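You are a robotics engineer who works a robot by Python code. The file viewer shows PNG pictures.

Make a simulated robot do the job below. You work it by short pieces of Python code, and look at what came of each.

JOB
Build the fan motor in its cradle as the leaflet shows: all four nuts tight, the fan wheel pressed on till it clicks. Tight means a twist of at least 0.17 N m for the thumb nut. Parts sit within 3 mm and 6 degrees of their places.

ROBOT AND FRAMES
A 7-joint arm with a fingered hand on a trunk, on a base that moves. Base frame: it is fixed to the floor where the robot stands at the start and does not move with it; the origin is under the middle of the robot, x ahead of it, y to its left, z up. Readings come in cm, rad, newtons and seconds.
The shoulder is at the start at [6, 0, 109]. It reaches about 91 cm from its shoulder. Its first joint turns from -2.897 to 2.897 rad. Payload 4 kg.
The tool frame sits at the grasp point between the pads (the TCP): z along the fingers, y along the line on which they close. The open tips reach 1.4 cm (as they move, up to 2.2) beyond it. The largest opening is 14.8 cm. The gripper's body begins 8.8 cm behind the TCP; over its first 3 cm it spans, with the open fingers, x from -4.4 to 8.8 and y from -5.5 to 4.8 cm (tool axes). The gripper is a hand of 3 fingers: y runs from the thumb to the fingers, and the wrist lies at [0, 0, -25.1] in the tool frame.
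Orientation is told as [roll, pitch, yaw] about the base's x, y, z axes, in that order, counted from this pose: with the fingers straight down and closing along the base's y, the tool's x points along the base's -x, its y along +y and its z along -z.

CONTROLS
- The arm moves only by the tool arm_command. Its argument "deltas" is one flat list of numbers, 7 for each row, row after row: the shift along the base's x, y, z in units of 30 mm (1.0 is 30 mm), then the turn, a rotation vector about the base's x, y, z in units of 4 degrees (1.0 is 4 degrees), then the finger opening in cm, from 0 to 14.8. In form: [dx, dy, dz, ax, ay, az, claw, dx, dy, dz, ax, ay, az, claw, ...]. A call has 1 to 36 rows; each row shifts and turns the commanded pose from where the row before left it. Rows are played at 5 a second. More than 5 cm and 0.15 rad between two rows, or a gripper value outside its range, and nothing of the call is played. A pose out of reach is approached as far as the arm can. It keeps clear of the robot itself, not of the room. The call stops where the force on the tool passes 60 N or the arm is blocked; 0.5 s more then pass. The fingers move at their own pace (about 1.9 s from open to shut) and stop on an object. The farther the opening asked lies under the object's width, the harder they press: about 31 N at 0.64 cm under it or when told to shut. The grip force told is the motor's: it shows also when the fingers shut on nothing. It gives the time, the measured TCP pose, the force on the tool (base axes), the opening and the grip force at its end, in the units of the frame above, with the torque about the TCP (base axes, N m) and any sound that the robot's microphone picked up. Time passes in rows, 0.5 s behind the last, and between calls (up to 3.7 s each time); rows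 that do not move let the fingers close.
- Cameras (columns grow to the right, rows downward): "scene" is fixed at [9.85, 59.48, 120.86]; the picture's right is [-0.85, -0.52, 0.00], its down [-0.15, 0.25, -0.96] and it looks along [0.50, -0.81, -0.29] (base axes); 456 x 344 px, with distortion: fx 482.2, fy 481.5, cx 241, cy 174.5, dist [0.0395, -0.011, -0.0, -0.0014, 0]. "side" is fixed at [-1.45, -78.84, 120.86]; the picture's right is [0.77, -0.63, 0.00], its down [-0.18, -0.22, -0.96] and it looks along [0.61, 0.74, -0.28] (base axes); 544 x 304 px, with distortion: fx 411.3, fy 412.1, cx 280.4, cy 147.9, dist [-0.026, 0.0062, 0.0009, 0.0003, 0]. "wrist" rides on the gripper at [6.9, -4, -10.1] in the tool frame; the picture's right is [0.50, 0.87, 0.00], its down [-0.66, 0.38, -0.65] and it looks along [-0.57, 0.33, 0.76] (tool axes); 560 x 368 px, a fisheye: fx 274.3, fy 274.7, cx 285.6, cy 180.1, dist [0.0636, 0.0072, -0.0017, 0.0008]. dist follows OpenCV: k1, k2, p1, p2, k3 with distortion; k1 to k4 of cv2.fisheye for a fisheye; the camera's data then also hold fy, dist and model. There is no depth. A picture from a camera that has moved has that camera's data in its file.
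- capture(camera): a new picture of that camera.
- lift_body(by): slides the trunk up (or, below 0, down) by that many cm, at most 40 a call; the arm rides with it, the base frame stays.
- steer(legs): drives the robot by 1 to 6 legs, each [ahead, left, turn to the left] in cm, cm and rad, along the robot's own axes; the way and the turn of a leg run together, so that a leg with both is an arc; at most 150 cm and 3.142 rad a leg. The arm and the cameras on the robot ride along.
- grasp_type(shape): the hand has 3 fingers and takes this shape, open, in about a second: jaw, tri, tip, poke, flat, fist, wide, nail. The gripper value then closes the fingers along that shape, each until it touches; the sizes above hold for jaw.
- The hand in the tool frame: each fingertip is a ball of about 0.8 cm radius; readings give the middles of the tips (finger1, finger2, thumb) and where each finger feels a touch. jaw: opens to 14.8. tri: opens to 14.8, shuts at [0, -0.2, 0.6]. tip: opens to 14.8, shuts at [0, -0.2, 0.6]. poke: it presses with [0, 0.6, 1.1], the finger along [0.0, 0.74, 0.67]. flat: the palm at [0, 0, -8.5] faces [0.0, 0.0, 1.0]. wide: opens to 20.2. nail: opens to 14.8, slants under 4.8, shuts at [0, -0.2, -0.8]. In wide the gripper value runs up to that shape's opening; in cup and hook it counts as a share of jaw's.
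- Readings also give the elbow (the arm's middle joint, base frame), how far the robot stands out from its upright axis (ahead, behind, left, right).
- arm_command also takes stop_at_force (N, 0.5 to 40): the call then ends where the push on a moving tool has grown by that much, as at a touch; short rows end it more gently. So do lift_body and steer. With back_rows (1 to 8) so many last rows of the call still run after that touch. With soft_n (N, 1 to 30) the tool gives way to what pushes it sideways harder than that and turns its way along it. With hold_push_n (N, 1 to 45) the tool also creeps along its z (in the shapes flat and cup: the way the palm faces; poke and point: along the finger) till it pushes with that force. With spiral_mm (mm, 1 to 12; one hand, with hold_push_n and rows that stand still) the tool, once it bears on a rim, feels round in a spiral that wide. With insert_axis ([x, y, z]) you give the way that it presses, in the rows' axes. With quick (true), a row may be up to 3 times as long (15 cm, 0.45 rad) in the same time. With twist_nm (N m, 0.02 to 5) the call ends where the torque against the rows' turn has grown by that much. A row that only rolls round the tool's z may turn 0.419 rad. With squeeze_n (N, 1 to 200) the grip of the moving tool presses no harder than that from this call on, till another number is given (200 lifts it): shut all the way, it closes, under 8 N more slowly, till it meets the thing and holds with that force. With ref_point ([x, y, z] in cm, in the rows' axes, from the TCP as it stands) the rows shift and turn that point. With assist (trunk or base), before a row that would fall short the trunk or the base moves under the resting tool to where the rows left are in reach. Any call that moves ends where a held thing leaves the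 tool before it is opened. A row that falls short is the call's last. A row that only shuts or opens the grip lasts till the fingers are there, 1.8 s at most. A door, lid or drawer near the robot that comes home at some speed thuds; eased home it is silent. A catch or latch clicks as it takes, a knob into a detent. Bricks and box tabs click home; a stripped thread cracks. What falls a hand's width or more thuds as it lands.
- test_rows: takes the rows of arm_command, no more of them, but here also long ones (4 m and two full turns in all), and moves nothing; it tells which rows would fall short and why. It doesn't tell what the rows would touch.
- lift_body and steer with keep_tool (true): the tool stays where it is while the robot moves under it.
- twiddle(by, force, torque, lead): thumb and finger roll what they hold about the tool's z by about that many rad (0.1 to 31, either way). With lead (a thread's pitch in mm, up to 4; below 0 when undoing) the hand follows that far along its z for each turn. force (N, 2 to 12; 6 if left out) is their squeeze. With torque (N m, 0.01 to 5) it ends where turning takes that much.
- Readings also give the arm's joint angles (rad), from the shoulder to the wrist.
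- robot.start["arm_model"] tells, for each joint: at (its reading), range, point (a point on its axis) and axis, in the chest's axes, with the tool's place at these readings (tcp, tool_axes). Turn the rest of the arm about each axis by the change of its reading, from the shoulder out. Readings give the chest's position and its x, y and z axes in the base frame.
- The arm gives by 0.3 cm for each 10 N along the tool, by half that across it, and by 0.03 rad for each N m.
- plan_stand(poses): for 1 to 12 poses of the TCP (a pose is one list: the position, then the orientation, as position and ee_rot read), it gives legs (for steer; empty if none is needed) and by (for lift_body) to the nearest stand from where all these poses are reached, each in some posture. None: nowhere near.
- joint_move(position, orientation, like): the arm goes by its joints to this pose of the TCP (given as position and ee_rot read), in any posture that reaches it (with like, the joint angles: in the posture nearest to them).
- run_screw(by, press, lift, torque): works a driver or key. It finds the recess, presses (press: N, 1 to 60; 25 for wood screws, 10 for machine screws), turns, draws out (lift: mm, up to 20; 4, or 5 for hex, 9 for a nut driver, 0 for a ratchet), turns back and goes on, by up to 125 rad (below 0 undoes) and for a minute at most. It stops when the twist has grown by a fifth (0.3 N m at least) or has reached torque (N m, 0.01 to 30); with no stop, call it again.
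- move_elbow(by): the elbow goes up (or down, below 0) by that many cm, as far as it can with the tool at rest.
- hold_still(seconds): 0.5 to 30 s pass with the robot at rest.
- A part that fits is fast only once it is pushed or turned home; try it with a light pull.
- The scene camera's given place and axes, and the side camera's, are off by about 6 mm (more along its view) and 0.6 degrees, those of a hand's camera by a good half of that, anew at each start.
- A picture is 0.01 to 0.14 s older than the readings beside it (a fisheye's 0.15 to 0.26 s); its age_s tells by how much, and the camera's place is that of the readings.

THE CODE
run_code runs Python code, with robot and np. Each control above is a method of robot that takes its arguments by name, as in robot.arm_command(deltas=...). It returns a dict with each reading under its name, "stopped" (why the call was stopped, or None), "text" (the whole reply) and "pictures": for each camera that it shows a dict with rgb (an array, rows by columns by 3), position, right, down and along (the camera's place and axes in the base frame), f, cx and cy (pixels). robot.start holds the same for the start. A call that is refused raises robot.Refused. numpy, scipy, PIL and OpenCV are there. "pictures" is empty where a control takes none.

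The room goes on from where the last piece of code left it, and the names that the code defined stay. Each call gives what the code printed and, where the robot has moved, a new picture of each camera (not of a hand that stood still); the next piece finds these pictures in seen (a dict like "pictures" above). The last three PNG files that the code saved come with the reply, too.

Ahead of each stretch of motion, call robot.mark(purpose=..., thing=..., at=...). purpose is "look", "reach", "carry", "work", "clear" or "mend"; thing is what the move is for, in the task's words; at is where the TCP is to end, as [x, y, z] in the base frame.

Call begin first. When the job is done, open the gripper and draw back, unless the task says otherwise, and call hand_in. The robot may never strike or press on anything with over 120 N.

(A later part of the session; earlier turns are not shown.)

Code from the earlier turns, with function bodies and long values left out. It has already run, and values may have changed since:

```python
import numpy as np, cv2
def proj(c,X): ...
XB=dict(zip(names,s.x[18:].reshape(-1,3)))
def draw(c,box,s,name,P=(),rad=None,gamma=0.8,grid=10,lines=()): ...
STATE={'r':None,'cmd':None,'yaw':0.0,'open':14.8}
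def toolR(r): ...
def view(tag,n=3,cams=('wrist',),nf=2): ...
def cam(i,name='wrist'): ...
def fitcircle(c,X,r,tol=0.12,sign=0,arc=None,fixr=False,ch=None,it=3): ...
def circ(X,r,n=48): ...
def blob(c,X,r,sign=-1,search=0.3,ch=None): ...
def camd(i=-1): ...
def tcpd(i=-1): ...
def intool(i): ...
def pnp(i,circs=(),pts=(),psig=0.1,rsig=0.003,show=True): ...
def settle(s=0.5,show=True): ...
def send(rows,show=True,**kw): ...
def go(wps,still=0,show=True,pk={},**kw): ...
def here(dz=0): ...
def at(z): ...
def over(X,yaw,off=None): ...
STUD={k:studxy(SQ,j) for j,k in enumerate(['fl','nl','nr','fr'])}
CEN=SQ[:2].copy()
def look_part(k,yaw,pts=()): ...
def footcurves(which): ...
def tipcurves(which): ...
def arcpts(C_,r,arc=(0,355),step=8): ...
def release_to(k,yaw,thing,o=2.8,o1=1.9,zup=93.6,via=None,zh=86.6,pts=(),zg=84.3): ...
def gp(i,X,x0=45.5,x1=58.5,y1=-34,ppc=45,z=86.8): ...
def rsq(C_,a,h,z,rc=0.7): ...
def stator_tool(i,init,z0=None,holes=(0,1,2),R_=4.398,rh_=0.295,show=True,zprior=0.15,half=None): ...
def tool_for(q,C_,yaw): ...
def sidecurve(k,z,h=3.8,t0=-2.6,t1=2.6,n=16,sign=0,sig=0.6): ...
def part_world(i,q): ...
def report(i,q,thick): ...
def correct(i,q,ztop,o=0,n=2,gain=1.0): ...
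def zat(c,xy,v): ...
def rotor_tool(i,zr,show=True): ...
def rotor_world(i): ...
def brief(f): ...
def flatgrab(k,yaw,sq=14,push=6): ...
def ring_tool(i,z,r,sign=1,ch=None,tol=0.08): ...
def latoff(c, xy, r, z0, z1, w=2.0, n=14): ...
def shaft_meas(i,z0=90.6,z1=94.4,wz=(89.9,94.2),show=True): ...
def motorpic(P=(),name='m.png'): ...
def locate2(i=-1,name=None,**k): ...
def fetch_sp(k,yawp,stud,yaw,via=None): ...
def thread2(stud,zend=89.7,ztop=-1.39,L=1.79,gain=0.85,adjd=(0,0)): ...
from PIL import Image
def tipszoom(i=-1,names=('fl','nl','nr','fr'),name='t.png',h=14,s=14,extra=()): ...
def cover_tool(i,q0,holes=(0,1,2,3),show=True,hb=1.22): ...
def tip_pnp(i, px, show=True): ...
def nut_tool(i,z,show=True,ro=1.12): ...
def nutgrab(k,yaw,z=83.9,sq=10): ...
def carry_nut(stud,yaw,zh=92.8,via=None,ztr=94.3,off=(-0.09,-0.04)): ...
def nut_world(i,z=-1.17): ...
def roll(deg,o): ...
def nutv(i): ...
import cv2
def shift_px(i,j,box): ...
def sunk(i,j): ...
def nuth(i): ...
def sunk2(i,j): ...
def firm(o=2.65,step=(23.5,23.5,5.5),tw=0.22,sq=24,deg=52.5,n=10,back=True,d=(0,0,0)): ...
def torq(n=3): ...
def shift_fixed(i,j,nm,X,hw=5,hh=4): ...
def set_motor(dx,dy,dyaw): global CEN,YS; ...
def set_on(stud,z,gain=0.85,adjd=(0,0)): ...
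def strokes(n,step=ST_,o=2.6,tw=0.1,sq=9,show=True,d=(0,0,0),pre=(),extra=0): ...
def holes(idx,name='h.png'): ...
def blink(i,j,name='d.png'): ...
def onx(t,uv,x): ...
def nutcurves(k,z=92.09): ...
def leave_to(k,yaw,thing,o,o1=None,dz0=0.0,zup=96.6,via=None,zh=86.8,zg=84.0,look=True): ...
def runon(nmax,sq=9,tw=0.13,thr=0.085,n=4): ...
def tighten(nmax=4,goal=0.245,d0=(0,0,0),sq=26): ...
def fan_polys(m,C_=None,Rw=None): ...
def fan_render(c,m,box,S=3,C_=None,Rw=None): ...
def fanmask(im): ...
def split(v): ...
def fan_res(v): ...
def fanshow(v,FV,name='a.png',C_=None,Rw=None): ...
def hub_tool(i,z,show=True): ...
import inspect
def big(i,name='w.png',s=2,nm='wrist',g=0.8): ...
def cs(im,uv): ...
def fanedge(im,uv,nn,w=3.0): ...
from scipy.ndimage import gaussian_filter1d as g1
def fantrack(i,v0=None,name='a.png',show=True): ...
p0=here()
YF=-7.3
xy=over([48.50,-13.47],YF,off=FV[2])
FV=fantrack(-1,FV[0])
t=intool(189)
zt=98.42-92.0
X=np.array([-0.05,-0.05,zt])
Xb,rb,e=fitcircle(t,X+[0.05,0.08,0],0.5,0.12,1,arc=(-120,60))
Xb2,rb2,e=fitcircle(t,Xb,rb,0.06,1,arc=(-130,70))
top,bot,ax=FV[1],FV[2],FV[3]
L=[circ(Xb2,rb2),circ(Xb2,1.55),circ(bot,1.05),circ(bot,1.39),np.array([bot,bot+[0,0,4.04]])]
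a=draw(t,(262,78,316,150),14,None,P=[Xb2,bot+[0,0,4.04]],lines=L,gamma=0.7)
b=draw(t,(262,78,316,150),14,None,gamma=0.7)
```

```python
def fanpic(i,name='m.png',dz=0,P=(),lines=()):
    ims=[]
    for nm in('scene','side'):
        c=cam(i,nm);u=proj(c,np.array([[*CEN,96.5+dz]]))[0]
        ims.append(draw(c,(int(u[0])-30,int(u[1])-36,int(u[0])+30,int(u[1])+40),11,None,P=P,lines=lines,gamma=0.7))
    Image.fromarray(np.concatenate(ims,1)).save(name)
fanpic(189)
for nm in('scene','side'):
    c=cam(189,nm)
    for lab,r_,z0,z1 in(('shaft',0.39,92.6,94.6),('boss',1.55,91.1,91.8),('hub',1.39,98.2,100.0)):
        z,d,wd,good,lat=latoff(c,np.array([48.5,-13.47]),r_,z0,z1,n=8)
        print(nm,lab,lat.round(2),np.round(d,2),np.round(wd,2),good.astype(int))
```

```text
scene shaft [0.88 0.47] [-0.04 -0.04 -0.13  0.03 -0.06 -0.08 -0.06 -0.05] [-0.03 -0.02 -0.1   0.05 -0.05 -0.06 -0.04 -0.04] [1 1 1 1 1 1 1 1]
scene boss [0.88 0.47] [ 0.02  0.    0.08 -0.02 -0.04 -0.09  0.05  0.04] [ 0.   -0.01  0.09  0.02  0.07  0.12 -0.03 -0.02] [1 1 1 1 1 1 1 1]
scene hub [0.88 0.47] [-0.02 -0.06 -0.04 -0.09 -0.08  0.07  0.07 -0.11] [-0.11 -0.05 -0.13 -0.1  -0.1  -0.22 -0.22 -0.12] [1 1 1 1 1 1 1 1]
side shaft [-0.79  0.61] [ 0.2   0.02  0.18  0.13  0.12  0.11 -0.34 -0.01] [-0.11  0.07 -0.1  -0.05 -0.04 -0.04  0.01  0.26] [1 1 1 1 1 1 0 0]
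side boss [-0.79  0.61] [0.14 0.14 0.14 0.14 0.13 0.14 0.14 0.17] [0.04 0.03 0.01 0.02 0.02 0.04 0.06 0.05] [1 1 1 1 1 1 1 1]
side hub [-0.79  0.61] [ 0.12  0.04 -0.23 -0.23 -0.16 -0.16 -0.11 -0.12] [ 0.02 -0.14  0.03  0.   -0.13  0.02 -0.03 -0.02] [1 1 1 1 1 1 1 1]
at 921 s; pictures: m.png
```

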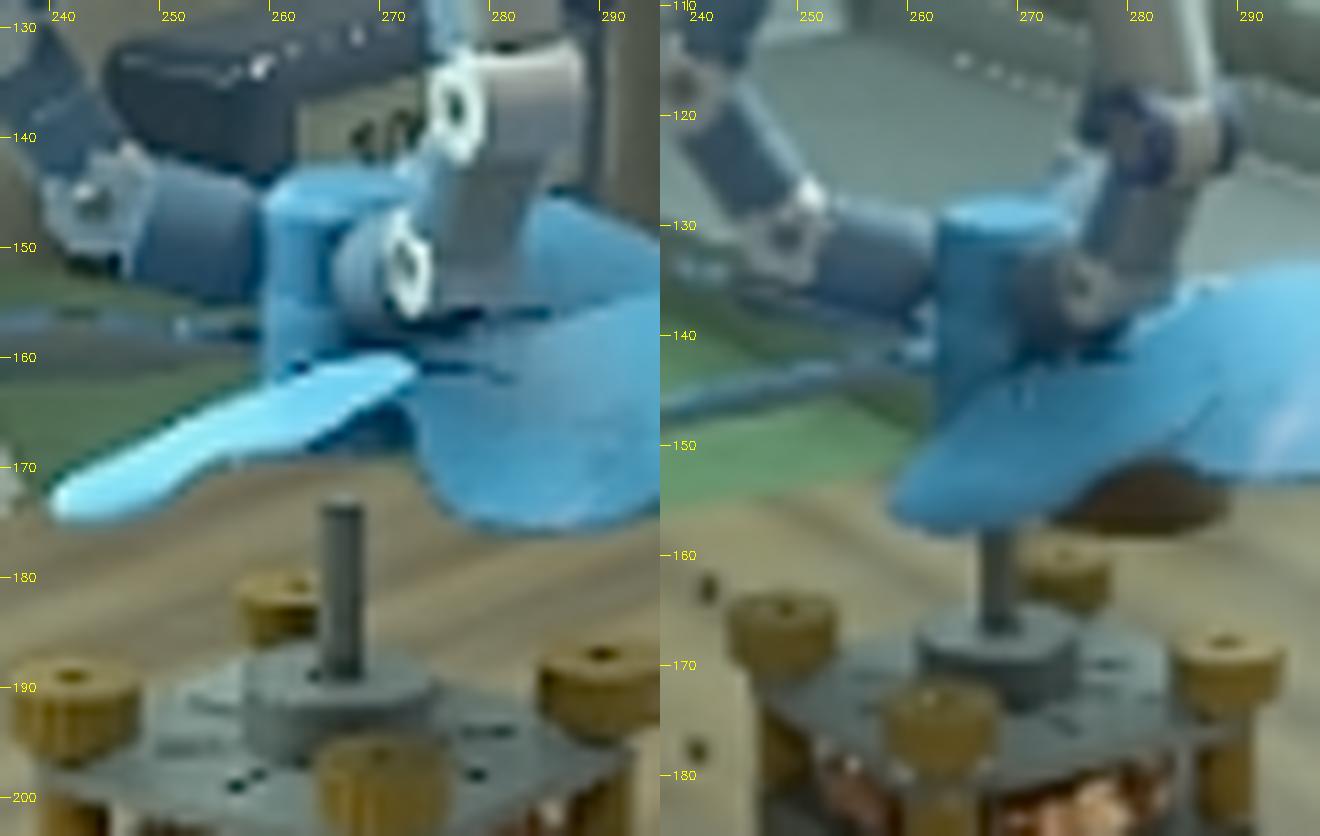

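```python
print({k:np.round(v,2) for k,v in XB.items()})
c=cam(189)
L=[circ(np.array([*STUD['nr'],92.09]),1.07),circ(np.array([*CEN,92.0]),1.55),circ(np.array([*CEN,92.0]),0.51)]
draw(c,(0,0,560,368),2,'a.png',P=[np.array(v) for v in XB.values() if len(v)==3],lines=L)
print(c['position'],tcpd(189))
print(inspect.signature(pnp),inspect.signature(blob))
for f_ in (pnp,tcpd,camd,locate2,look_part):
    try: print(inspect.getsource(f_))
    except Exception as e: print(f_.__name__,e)
```

```text
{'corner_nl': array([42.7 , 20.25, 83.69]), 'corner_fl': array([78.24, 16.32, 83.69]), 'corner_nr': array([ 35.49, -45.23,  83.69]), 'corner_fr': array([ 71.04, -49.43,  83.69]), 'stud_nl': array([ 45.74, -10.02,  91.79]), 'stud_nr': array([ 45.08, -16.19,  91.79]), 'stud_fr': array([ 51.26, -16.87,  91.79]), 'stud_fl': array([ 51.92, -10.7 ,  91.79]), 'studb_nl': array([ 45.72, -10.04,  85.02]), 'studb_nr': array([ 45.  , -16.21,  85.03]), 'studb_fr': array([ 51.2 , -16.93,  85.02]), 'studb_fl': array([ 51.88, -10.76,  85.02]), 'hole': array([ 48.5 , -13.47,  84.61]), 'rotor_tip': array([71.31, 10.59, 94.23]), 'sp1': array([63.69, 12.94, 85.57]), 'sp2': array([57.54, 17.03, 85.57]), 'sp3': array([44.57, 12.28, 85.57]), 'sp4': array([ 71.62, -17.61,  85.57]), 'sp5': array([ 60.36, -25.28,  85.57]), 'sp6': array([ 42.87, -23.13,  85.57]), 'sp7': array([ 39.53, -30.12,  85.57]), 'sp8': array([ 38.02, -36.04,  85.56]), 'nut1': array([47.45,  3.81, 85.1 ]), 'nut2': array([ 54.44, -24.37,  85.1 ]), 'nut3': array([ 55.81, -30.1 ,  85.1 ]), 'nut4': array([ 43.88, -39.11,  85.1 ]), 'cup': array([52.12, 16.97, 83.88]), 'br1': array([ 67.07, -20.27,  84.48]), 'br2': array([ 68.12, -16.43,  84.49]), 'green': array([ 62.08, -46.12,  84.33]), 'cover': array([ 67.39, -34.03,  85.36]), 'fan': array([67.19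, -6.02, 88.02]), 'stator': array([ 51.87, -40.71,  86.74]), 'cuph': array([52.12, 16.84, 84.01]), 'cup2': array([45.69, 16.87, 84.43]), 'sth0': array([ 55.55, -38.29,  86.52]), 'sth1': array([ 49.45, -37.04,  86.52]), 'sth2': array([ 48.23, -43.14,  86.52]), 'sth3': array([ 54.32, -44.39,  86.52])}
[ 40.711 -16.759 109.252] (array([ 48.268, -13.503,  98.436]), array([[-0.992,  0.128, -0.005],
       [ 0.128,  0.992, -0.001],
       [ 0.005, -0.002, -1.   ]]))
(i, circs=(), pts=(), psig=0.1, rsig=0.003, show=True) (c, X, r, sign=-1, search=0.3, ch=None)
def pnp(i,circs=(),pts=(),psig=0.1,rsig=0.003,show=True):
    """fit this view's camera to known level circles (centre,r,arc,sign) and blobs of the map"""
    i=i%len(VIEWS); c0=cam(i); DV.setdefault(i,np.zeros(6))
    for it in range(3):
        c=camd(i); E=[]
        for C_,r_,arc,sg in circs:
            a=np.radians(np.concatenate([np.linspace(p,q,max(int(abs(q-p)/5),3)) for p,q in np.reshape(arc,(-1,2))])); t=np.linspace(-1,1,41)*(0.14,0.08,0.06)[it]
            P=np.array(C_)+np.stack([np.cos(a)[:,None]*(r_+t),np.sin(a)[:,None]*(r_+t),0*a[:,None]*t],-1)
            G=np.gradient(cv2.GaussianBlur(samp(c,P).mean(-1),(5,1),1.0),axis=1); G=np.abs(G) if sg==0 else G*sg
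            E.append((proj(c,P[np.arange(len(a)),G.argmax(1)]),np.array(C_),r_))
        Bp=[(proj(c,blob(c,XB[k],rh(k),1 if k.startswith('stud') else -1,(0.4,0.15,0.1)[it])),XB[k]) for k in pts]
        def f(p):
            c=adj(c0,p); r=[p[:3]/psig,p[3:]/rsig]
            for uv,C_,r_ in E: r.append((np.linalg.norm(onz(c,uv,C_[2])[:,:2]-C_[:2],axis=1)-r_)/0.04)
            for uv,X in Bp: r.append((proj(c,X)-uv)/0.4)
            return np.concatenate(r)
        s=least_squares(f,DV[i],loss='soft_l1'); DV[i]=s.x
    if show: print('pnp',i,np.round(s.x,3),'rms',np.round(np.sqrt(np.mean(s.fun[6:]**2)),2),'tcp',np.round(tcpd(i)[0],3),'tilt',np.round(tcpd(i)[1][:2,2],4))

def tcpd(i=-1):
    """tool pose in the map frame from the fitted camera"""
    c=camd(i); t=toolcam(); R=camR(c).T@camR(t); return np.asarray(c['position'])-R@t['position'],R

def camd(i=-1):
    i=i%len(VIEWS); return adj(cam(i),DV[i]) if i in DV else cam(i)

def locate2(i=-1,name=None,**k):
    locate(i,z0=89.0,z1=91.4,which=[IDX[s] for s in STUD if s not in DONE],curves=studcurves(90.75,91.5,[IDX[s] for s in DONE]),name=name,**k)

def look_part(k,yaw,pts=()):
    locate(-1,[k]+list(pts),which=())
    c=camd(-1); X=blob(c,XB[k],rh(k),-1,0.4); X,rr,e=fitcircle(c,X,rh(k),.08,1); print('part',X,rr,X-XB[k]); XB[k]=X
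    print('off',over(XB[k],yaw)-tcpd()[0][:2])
at 921 s; pictures: a.png
```

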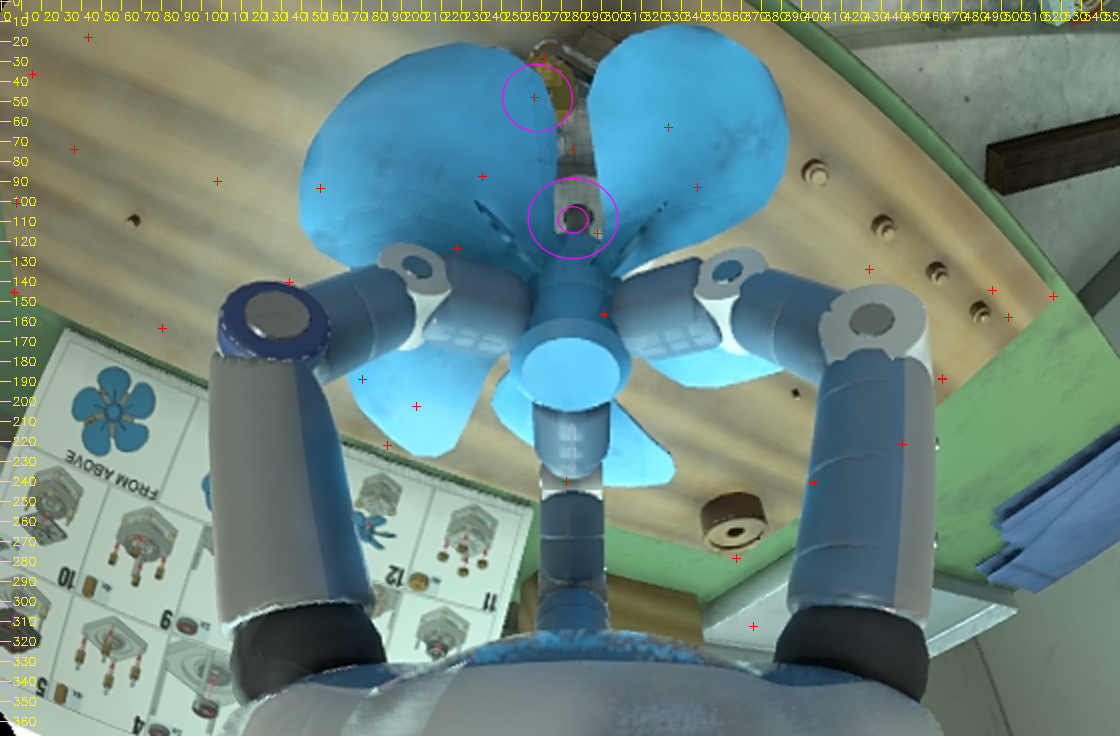

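```python
def grab_avg(nm,n=8):
    return np.mean([np.asarray(robot.capture(camera=nm)['pictures'][nm]['rgb'],float) for _ in range(n)],0)
def unroll(c,xy,z0,z1,half=2.2,step=0.02):
    # picture resampled on the upright plane through xy that faces the camera
    d=np.array([*(np.array(xy)-c['position'][:2]),0]); d/=np.linalg.norm(d); lat=np.array([d[1],-d[0],0])
    s=np.arange(-half,half+1e-6,step); z=np.arange(z1,z0,-step)
    P=np.array([*xy,0])+s[None,:,None]*lat+z[:,None,None]*np.array([0,0,1.])
    uv=proj(c,P.reshape(-1,3)).reshape(len(z),len(s),2).astype(np.float32)
    return cv2.remap(c['rgb'].astype(np.float32),uv[...,0],uv[...,1],cv2.INTER_CUBIC),s,z,lat
ims=[]
for nm in('scene','side'):
    c=dict(cam(189,nm)); c['rgb']=grab_avg(nm)
    im,s,z,lat=unroll(c,(48.5,-13.47),90.5,101.3); print(nm,lat)
    a=(255*(np.clip(im,0,255)/255)**0.7).astype(np.uint8); a=cv2.resize(a,None,fx=2,fy=2)
    for x in(-1.39,-0.39,0,0.39,1.39):
        u=int(round((x-s[0])/0.02*2+0.5)); a[::6,u]=(255,0,0)
    for zz in range(91,102):
        v=int((z[0]-zz)/0.02*2); a[v,:15]=(255,255,0); cv2.putText(a,str(zz),(16,v+4),0,0.45,(255,255,0))
    ims.append(a)
    for lab,za,zb in(('shaft',93.0,94.2),('boss',91.2,91.7),('hub low',97.5,98.0),('hub top',99.6,99.9),('cap',100.15,100.4)):
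        p=im[(z>za)&(z<zb)].mean(0); g=np.linalg.norm(g1(p,2,axis=0,order=1),axis=1)
        from scipy.signal import find_peaks
        k,_=find_peaks(g,height=0.7); print(' ',lab,[(round(s[j],2),round(float(g[j]),1)) for j in k])
Image.fromarray(np.concatenate(ims,1)).save('a.png')
```

```text
scene [-0.882 -0.471  0.   ]
  shaft [(np.float64(-1.58), 0.8), (np.float64(-0.82), 1.4), (np.float64(-0.52), 2.3), (np.float64(-0.24), 4.2), (np.float64(0.18), 2.7), (np.float64(0.42), 9.1), (np.float64(0.78), 0.8)]
  boss [(np.float64(-2.0), 0.9), (np.float64(-1.8), 1.5), (np.float64(-1.56), 6.7), (np.float64(-1.22), 2.6), (np.float64(-1.02), 1.6), (np.float64(-0.84), 1.3), (np.float64(-0.64), 1.7), (np.float64(-0.24), 1.5), (np.float64(-0.04), 0.9), (np.float64(1.0), 1.2), (np.float64(1.28), 0.9), (np.float64(1.62), 2.7), (np.float64(1.98), 1.1)]
  hub low [(np.float64(-2.06), 0.7), (np.float64(-1.78), 3.0), (np.float64(-1.26), 10.9), (np.float64(-1.02), 2.4), (np.float64(-0.82), 1.4), (np.float64(-0.6), 1.9), (np.float64(-0.42), 3.1), (np.float64(-0.28), 3.5), (np.float64(-0.06), 4.1), (np.float64(0.82), 0.7), (np.float64(1.06), 1.1), (np.float64(1.4), 0.8), (np.float64(2.08), 4.4)]
  hub top [(np.float64(-2.0), 0.7), (np.float64(-1.62), 3.9), (np.float64(-1.24), 13.3), (np.float64(-0.88), 1.7), (np.float64(-0.4), 2.1), (np.float64(-0.12), 4.0), (np.float64(0.08), 3.4), (np.float64(0.34), 2.1), (np.float64(0.5), 1.8), (np.float64(0.82), 11.5), (np.float64(1.08), 12.0), (np.float64(1.48), 2.5), (np.float64(1.66), 2.7), (np.float64(1.8), 2.5)]
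  cap [(np.float64(-1.96), 1.9), (np.float64(-1.58), 7.7), (np.float64(-1.32), 2.5), (np.float64(-1.02), 13.1), (np.float64(-0.64), 0.9), (np.float64(0.64), 1.0), (np.float64(0.84), 3.3), (np.float64(1.04), 1.5), (np.float64(1.18), 1.4), (np.float64(1.4), 9.7), (np.float64(1.62), 3.1), (np.float64(1.84), 3.3)]
side [ 0.794 -0.608  0.   ]
  shaft [(np.float64(-1.52), 0.7), (np.float64(-0.74), 1.6), (np.float64(-0.48), 9.7), (np.float64(0.08), 2.2), (np.float64(0.26), 2.7), (np.float64(1.0), 1.2), (np.float64(1.8), 1.2), (np.float64(2.08), 2.6)]
  boss [(np.float64(-2.02), 1.4), (np.float64(-1.7), 6.9), (np.float64(-1.3), 1.8), (np.float64(-0.7), 1.2), (np.float64(0.12), 0.9), (np.float64(0.9), 1.7), (np.float64(1.46), 4.9), (np.float64(1.84), 1.2), (np.float64(2.12), 1.5)]
  hub low [(np.float64(-1.78), 3.0), (np.float64(-1.58), 2.3), (np.float64(-1.26), 6.7), (np.float64(-1.02), 1.0), (np.float64(-0.12), 0.7), (np.float64(0.24), 2.8), (np.float64(1.16), 0.9), (np.float64(1.5), 1.0), (np.float64(2.14), 5.2)]
  hub top [(np.float64(-1.96), 1.4), (np.float64(-1.72), 3.1), (np.float64(-1.26), 8.8), (np.float64(-1.0), 1.6), (np.float64(-0.74), 1.0), (np.float64(-0.5), 1.3), (np.float64(-0.38), 1.3), (np.float64(-0.1), 0.8), (np.float64(0.1), 1.1), (np.float64(0.28), 1.1), (np.float64(0.54), 1.4), (np.float64(1.18), 2.1), (np.float64(1.5), 7.1), (np.float64(1.94), 1.1), (np.float64(2.14), 1.3)]
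  cap [(np.float64(-1.7), 1.0), (np.float64(-1.34), 3.2), (np.float64(-0.96), 6.3), (np.float64(-0.58), 1.3), (np.float64(0.94), 1.2), (np.float64(1.28), 4.3), (np.float64(1.62), 7.2), (np.float64(2.14), 0.8)]
at 921 s; pictures: a.png
```

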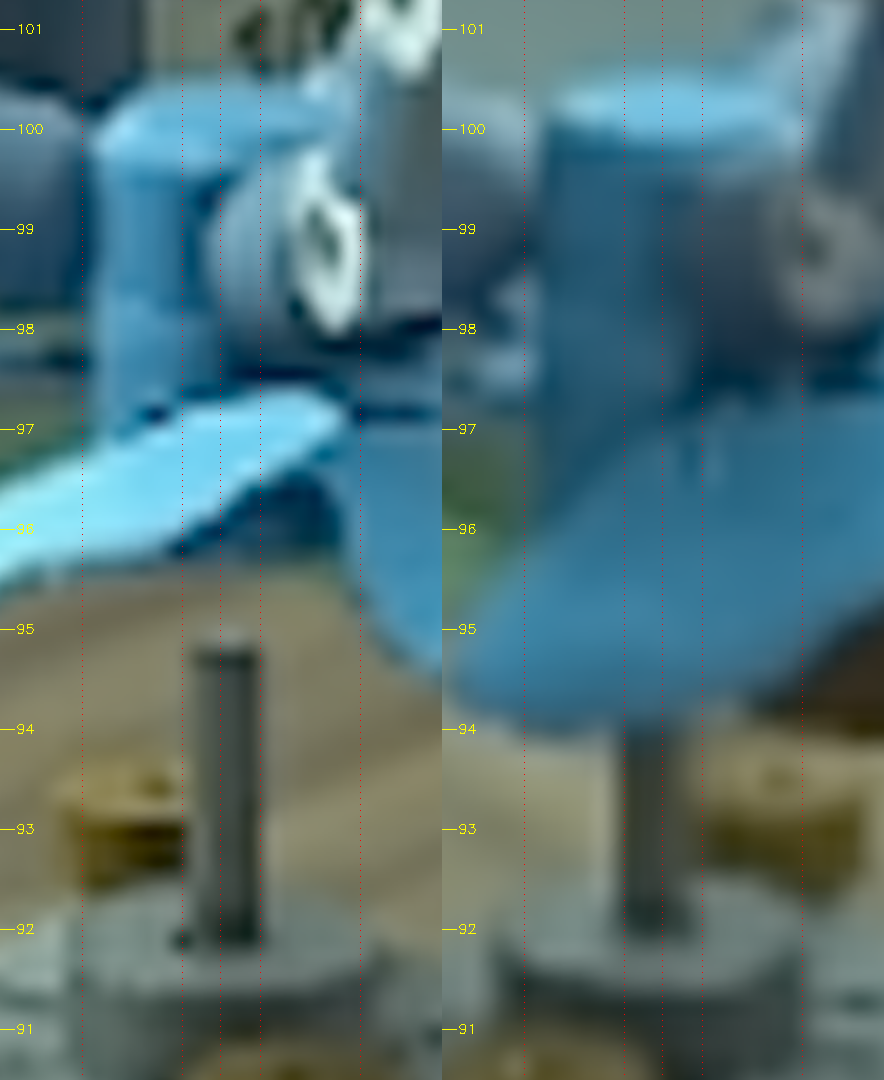

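```python
robot.mark(purpose="carry",thing="fan wheel",at=[48.48,-13.15,97.75])
r=send([[0.005/3,0.12/3,-0.3/3,0,0,0,0],[0.005/3,0.12/3,-0.35/3,0,0,0,0]]+[[0,0,0,0,0,0,0]]*3)
view('fan hover2',cams=('wrist','side','scene'))
def chk(i,ztcp):
    global FV
    FV=fantrack(i,FV[0],name='t.png')
    t=intool(i); zt=ztcp-92.0
    Xb,rb,e=fitcircle(t,np.array([-0.05,-0.05,zt]),0.51,0.14,1,arc=(-110,50)); Xb,rb,e=fitcircle(t,Xb,0.513,0.07,1,arc=(-110,50),fixr=True); print('hole',Xb,rb,e)
    Xs,rs,e=fitcircle(t,Xb,1.57,0.1,-1,arc=(-55,-5),fixr=True); print('boss',Xs,rs,e)
    bot=FV[2]; L=[circ(Xb,rb),circ(Xb,1.57),circ(bot,1.39),np.array([bot,[bot[0],bot[1],zt]])]
    a=draw(t,(262,78,316,140),12,None,P=[Xb,np.array([bot[0],bot[1],zt])],lines=L,gamma=0.7); b=draw(t,(262,78,316,140),12,None,gamma=0.7)
    Image.fromarray(np.concatenate([a,b],1)).save('w.png')
def unr(i,z0=90.5,z1=101.3,labs=(),name='a.png'):
    ims=[]
    for nm in('scene','side'):
        c=dict(cam(i,nm)); c['rgb']=grab_avg(nm,5)
        im,s,z,lat=unroll(c,(48.5,-13.47),z0,z1)
        a=(255*(np.clip(im,0,255)/255)**0.7).astype(np.uint8); a=cv2.resize(a,None,fx=2,fy=2)
        for x in(-1.39,-0.39,0,0.39,1.39):
            u=int(round((x-s[0])/0.02*2+0.5)); a[::6,u]=(255,0,0)
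        for zz in range(int(z0)+1,int(z1)+1):
            v=int((z[0]-zz)/0.02*2); a[v,:15]=(255,255,0); cv2.putText(a,str(zz),(16,v+4),0,0.45,(255,255,0))
        ims.append(a)
        for lab,za,zb in labs:
            p=im[(z>za)&(z<zb)].mean(0); g=np.linalg.norm(g1(p,2,axis=0,order=1),axis=1)
            k,_=find_peaks(g,height=3.5); print(nm,lab,[(round(float(s[j]),2),round(float(g[j]),1)) for j in k])
    Image.fromarray(np.concatenate(ims,1)).save(name)
chk(-1,97.77); unr(-1,labs=(('shaft',92.6,93.3),('hub low',96.85,97.35),('hub top',98.95,99.25)))
```

```text
t: 921.8 | position: [48.37, -13.27, 97.83] | ee_rot: [-0.003, 0.003, -0.128] | force: [-0.5, -0.6, 0.0] | mean force: [0.09, -0.25, -0.73] | ft_torque: [0.02, -0.01, 0.02] | opening: 2.36 | gripper_force: 14.3 | shape: nail | fingertips: [[1.55, 0.87, -0.92], [-1.58, 0.84, -0.93], [-0.06, -2.11, -0.88]] | touch: [[1.23, 0.5, -0.69], [-1.08, 0.63, -0.71], [-0.04, -1.47, -0.88]] | joints allow a turn about the tool's z of: [4.712, -1.571]
view 190 fan hover2
fan -1 v [-0.023 -0.191 -0.149 -0.579 -0.01  -3.341] sd [0.006 0.005 0.006 0.057 0.065 0.04 ] n 252 rms 0.53 med 0.2
  top [-0.053 -0.118 -1.819] bottom [-0.053 -0.076  2.381] tilt 0.58
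hole [-0.121 -0.012  5.77 ] 0.513 0.012281139484791426
boss [-0.136 -0.004  5.77 ] 1.57 0.013462744648316871
scene shaft [(-0.34, 5.4), (-0.1, 5.3), (0.42, 13.1)]
scene hub low [(-1.34, 10.1), (-1.02, 3.6), (-0.24, 3.9)]
scene hub top [(-1.64, 5.0), (-1.26, 16.7), (-1.04, 5.1), (-0.28, 4.5), (-0.1, 4.5), (0.66, 5.0), (1.24, 5.2)]
side shaft [(-0.46, 12.1), (2.06, 6.9)]
side hub low [(2.14, 3.6)]
side hub top [(-1.72, 4.4), (-1.46, 8.9), (1.32, 7.0)]
at 922 s; pictures: scene, wrist, side, t.png, w.png, a.png
```

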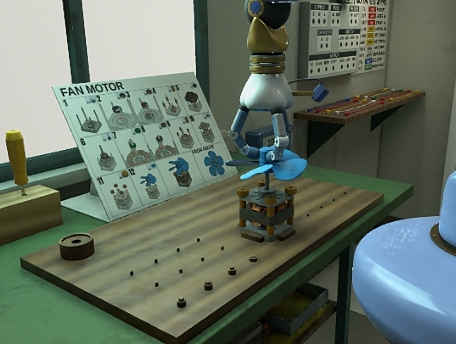

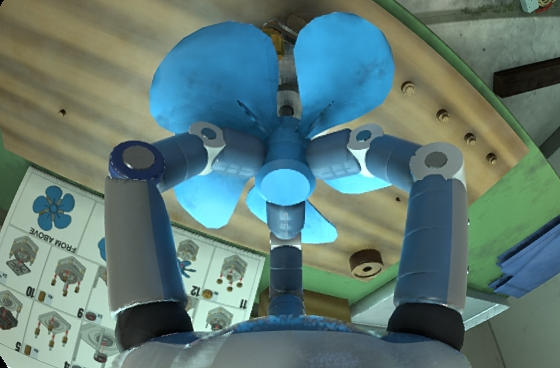

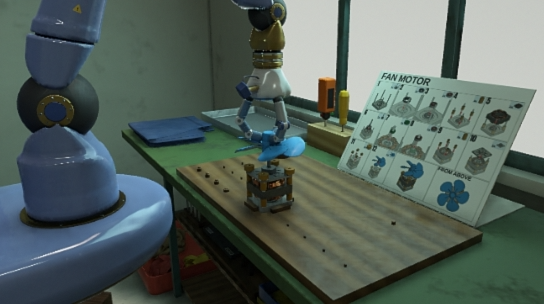

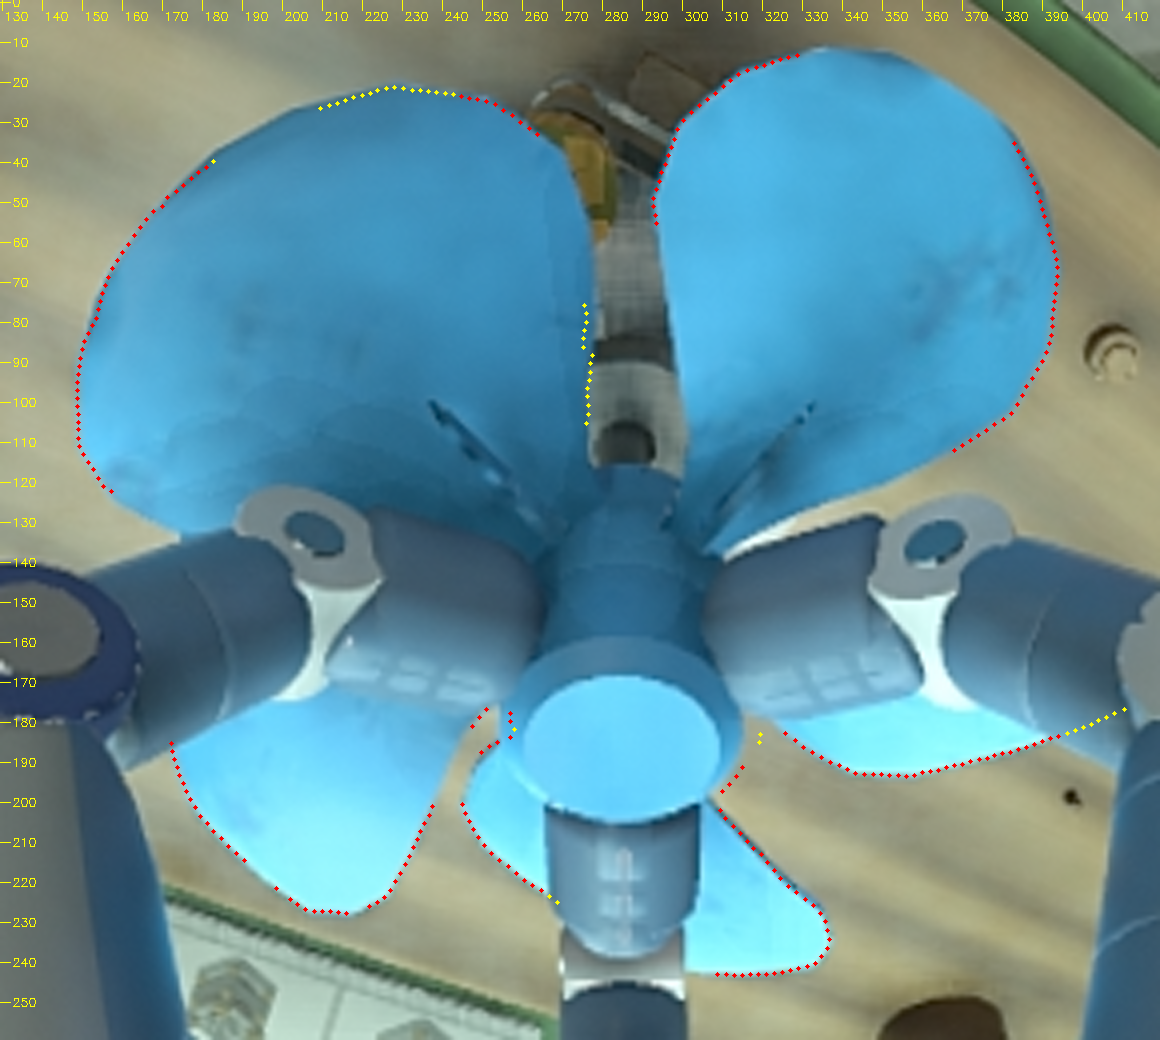

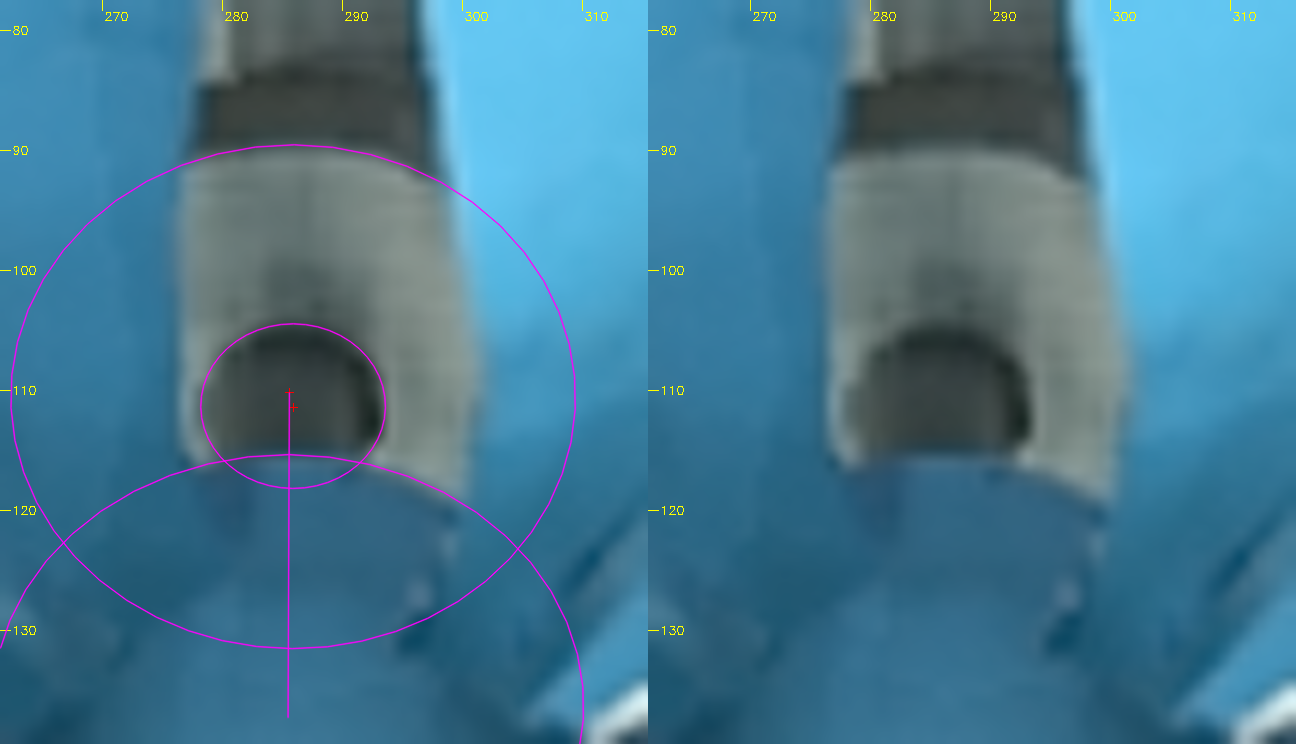

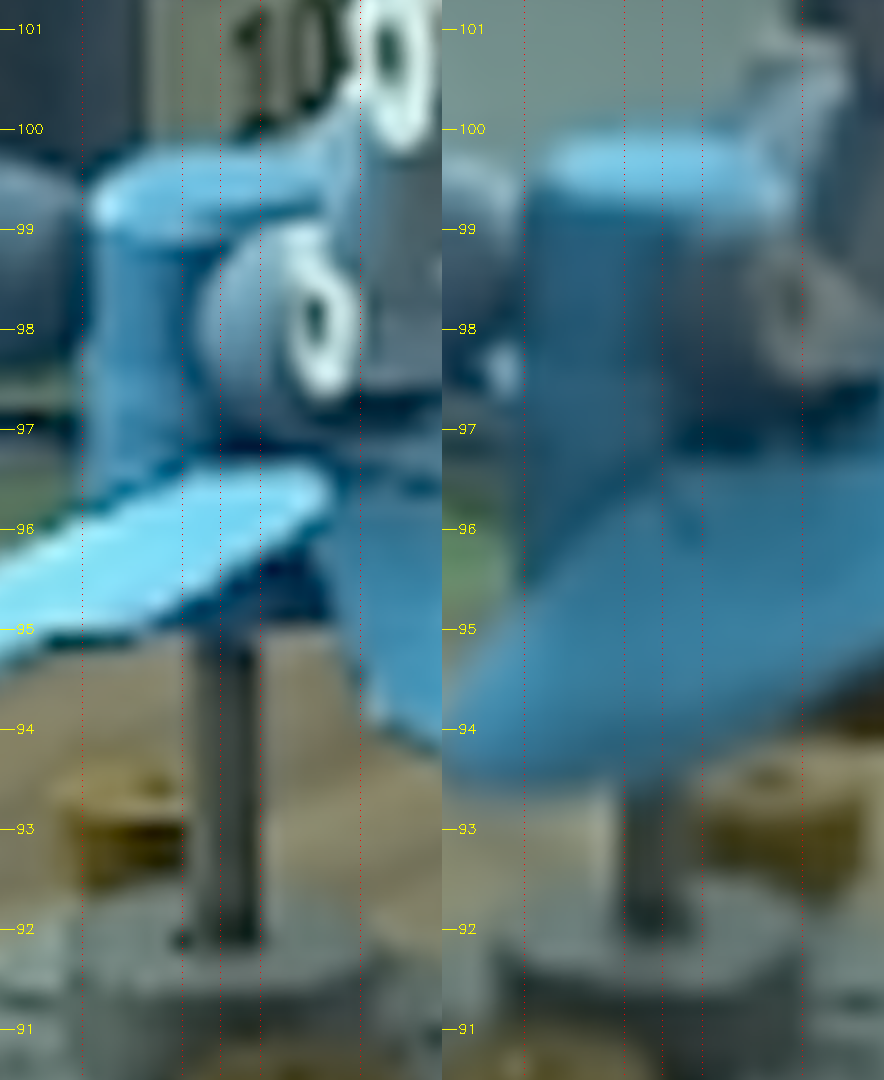

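```python
robot.mark(purpose="carry",thing="fan wheel",at=[48.48,-13.15,95.0])
rows=[[0.03/3,0.04/3,-0.15/3,0,0,0,0]]+[[0,0,-0.15/3,0,0,0,0]]*5+[[0,0,-0.2/3,0,0,0,0]]*10
r=send(rows,stop_at_force=4)
print(r['stopped']); settle()
view('fan on',cams=('wrist','side','scene'))
FV=fantrack(-1,FV[0],name='t.png'); unr(-1)
```

```text
t: 924.6 | position: [48.23, -13.22, 96.22] | ee_rot: [-0.005, 0.003, -0.128] | force: [0.3, -0.8, -2.1] | ft_torque: [-0.02, 0.02, -0.03] | opening: 2.31 | gripper_force: 19.9 | shape: nail | fingertips: [[1.55, 0.87, -0.92], [-1.58, 0.84, -0.93], [-0.06, -2.11, -0.88]] | touch: [[1.19, 0.42, -0.64], [-1.11, 0.59, -0.61], [-0.07, -1.56, -0.58]] | joints allow a turn about the tool's z of: [4.712, -1.571] | heard: snap | stopped in row 12: the force on the tool changed by as much as was asked; the commanded pose now lies on the row's line, as far along as the tool got
stopped in row 12: the force on the tool changed by as much as was asked; the commanded pose now lies on the row's line, as far along as the tool got
t: 925.1 | position: [48.23, -13.22, 96.22] | ee_rot: [-0.005, 0.003, -0.128] | force: [0.2, -0.7, -3.0] | mean force: [-0.17, -0.12, -2.33] | ft_torque: [-0.03, -0.03, -0.04] | opening: 2.31 | gripper_force: 20.3 | shape: nail | fingertips: [[1.55, 0.87, -0.92], [-1.6, 0.81, -0.82], [-0.06, -2.11, -0.88]] | touch: [[1.18, 0.39, -0.61], [-1.08, 0.6, -0.63], [-0.13, -1.5, -0.62]]
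view 191 fan on
fan -1 v [-0.028 -0.184 -0.138  0.052  0.166 -3.578] sd [0.006 0.004 0.005 0.05  0.057 0.034] n 251 rms 0.47 med 0.2
  top [-0.058 -0.111 -1.808] bottom [-0.046 -0.115  2.391] tilt 0.17
at 925 s; pictures: scene, wrist, side, t.png, a.png
```

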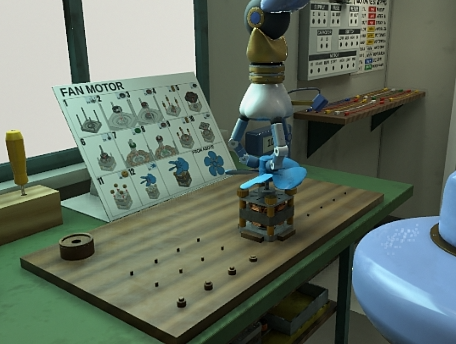

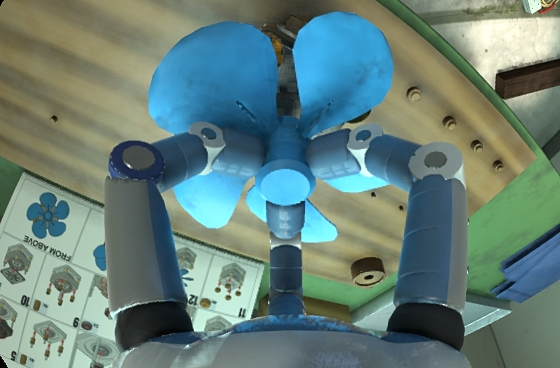

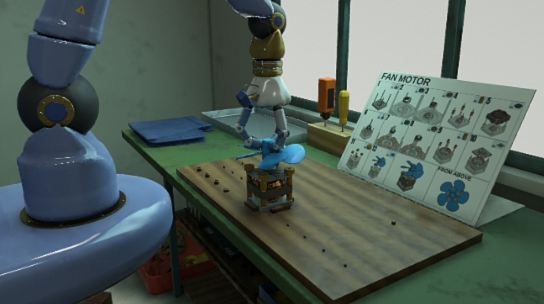

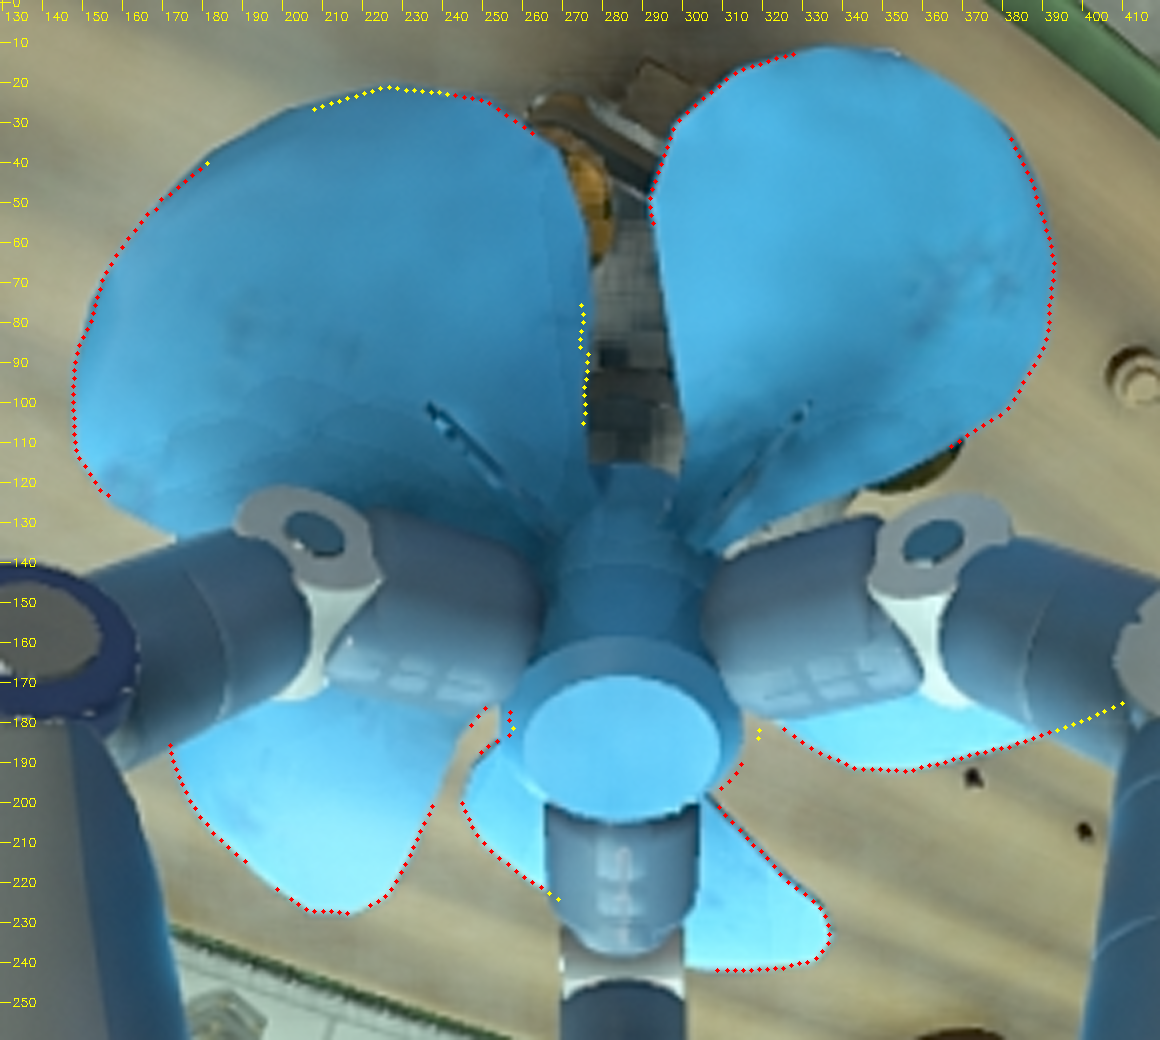

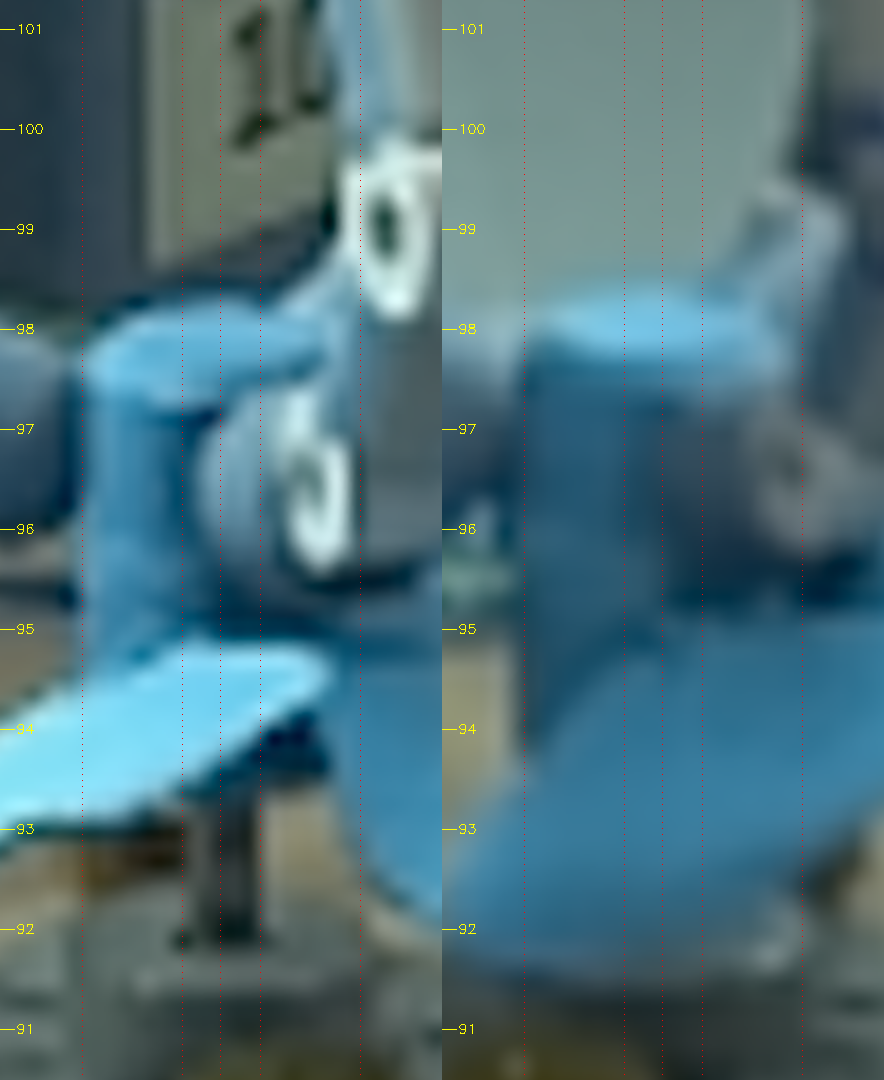

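```python
robot.mark(purpose="work",thing="fan wheel",at=[48.3,-13.2,96.0])
r=send([[0,0,-0.12/3,0,0,0,0]]*14,stop_at_force=18)
print(r['stopped'])
view('fan pressed',cams=('wrist','side','scene'))
FV=fantrack(-1,FV[0],name='t.png'); unr(-1)
```

```text
t: 927.5 | position: [48.46, -13.27, 96.1] | ee_rot: [-0.005, 0.003, -0.13] | force: [-0.1, -0.6, 1.4] | ft_torque: [-0.03, -0.03, -0.04] | opening: 2.37 | gripper_force: 19.7 | shape: nail | fingertips: [[1.67, 0.7, -0.93], [-1.47, 0.89, -0.93], [0.05, -2.08, -0.85]] | touch: [[1.25, 0.36, -0.52], [-1.02, 0.61, -0.58], [-0.09, -1.53, -0.73]] | joints allow a turn about the tool's z of: [5.585, -2.443] | stopped in row 9: the force on the tool changed by as much as was asked; the commanded pose now lies on the row's line, as far along as the tool got
stopped in row 9: the force on the tool changed by as much as was asked; the commanded pose now lies on the row's line, as far along as the tool got
view 192 fan pressed
fan -1 v [ 0.031 -0.178 -0.25  -0.107  0.011 -6.469] sd [0.006 0.005 0.006 0.053 0.064 0.038] n 246 rms 0.51 med 0.2
  top [ 0.001 -0.105 -1.92 ] bottom [ 0.002 -0.098  2.28 ] tilt 0.11
at 927 s; pictures: scene, wrist, side, t.png, a.png
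```

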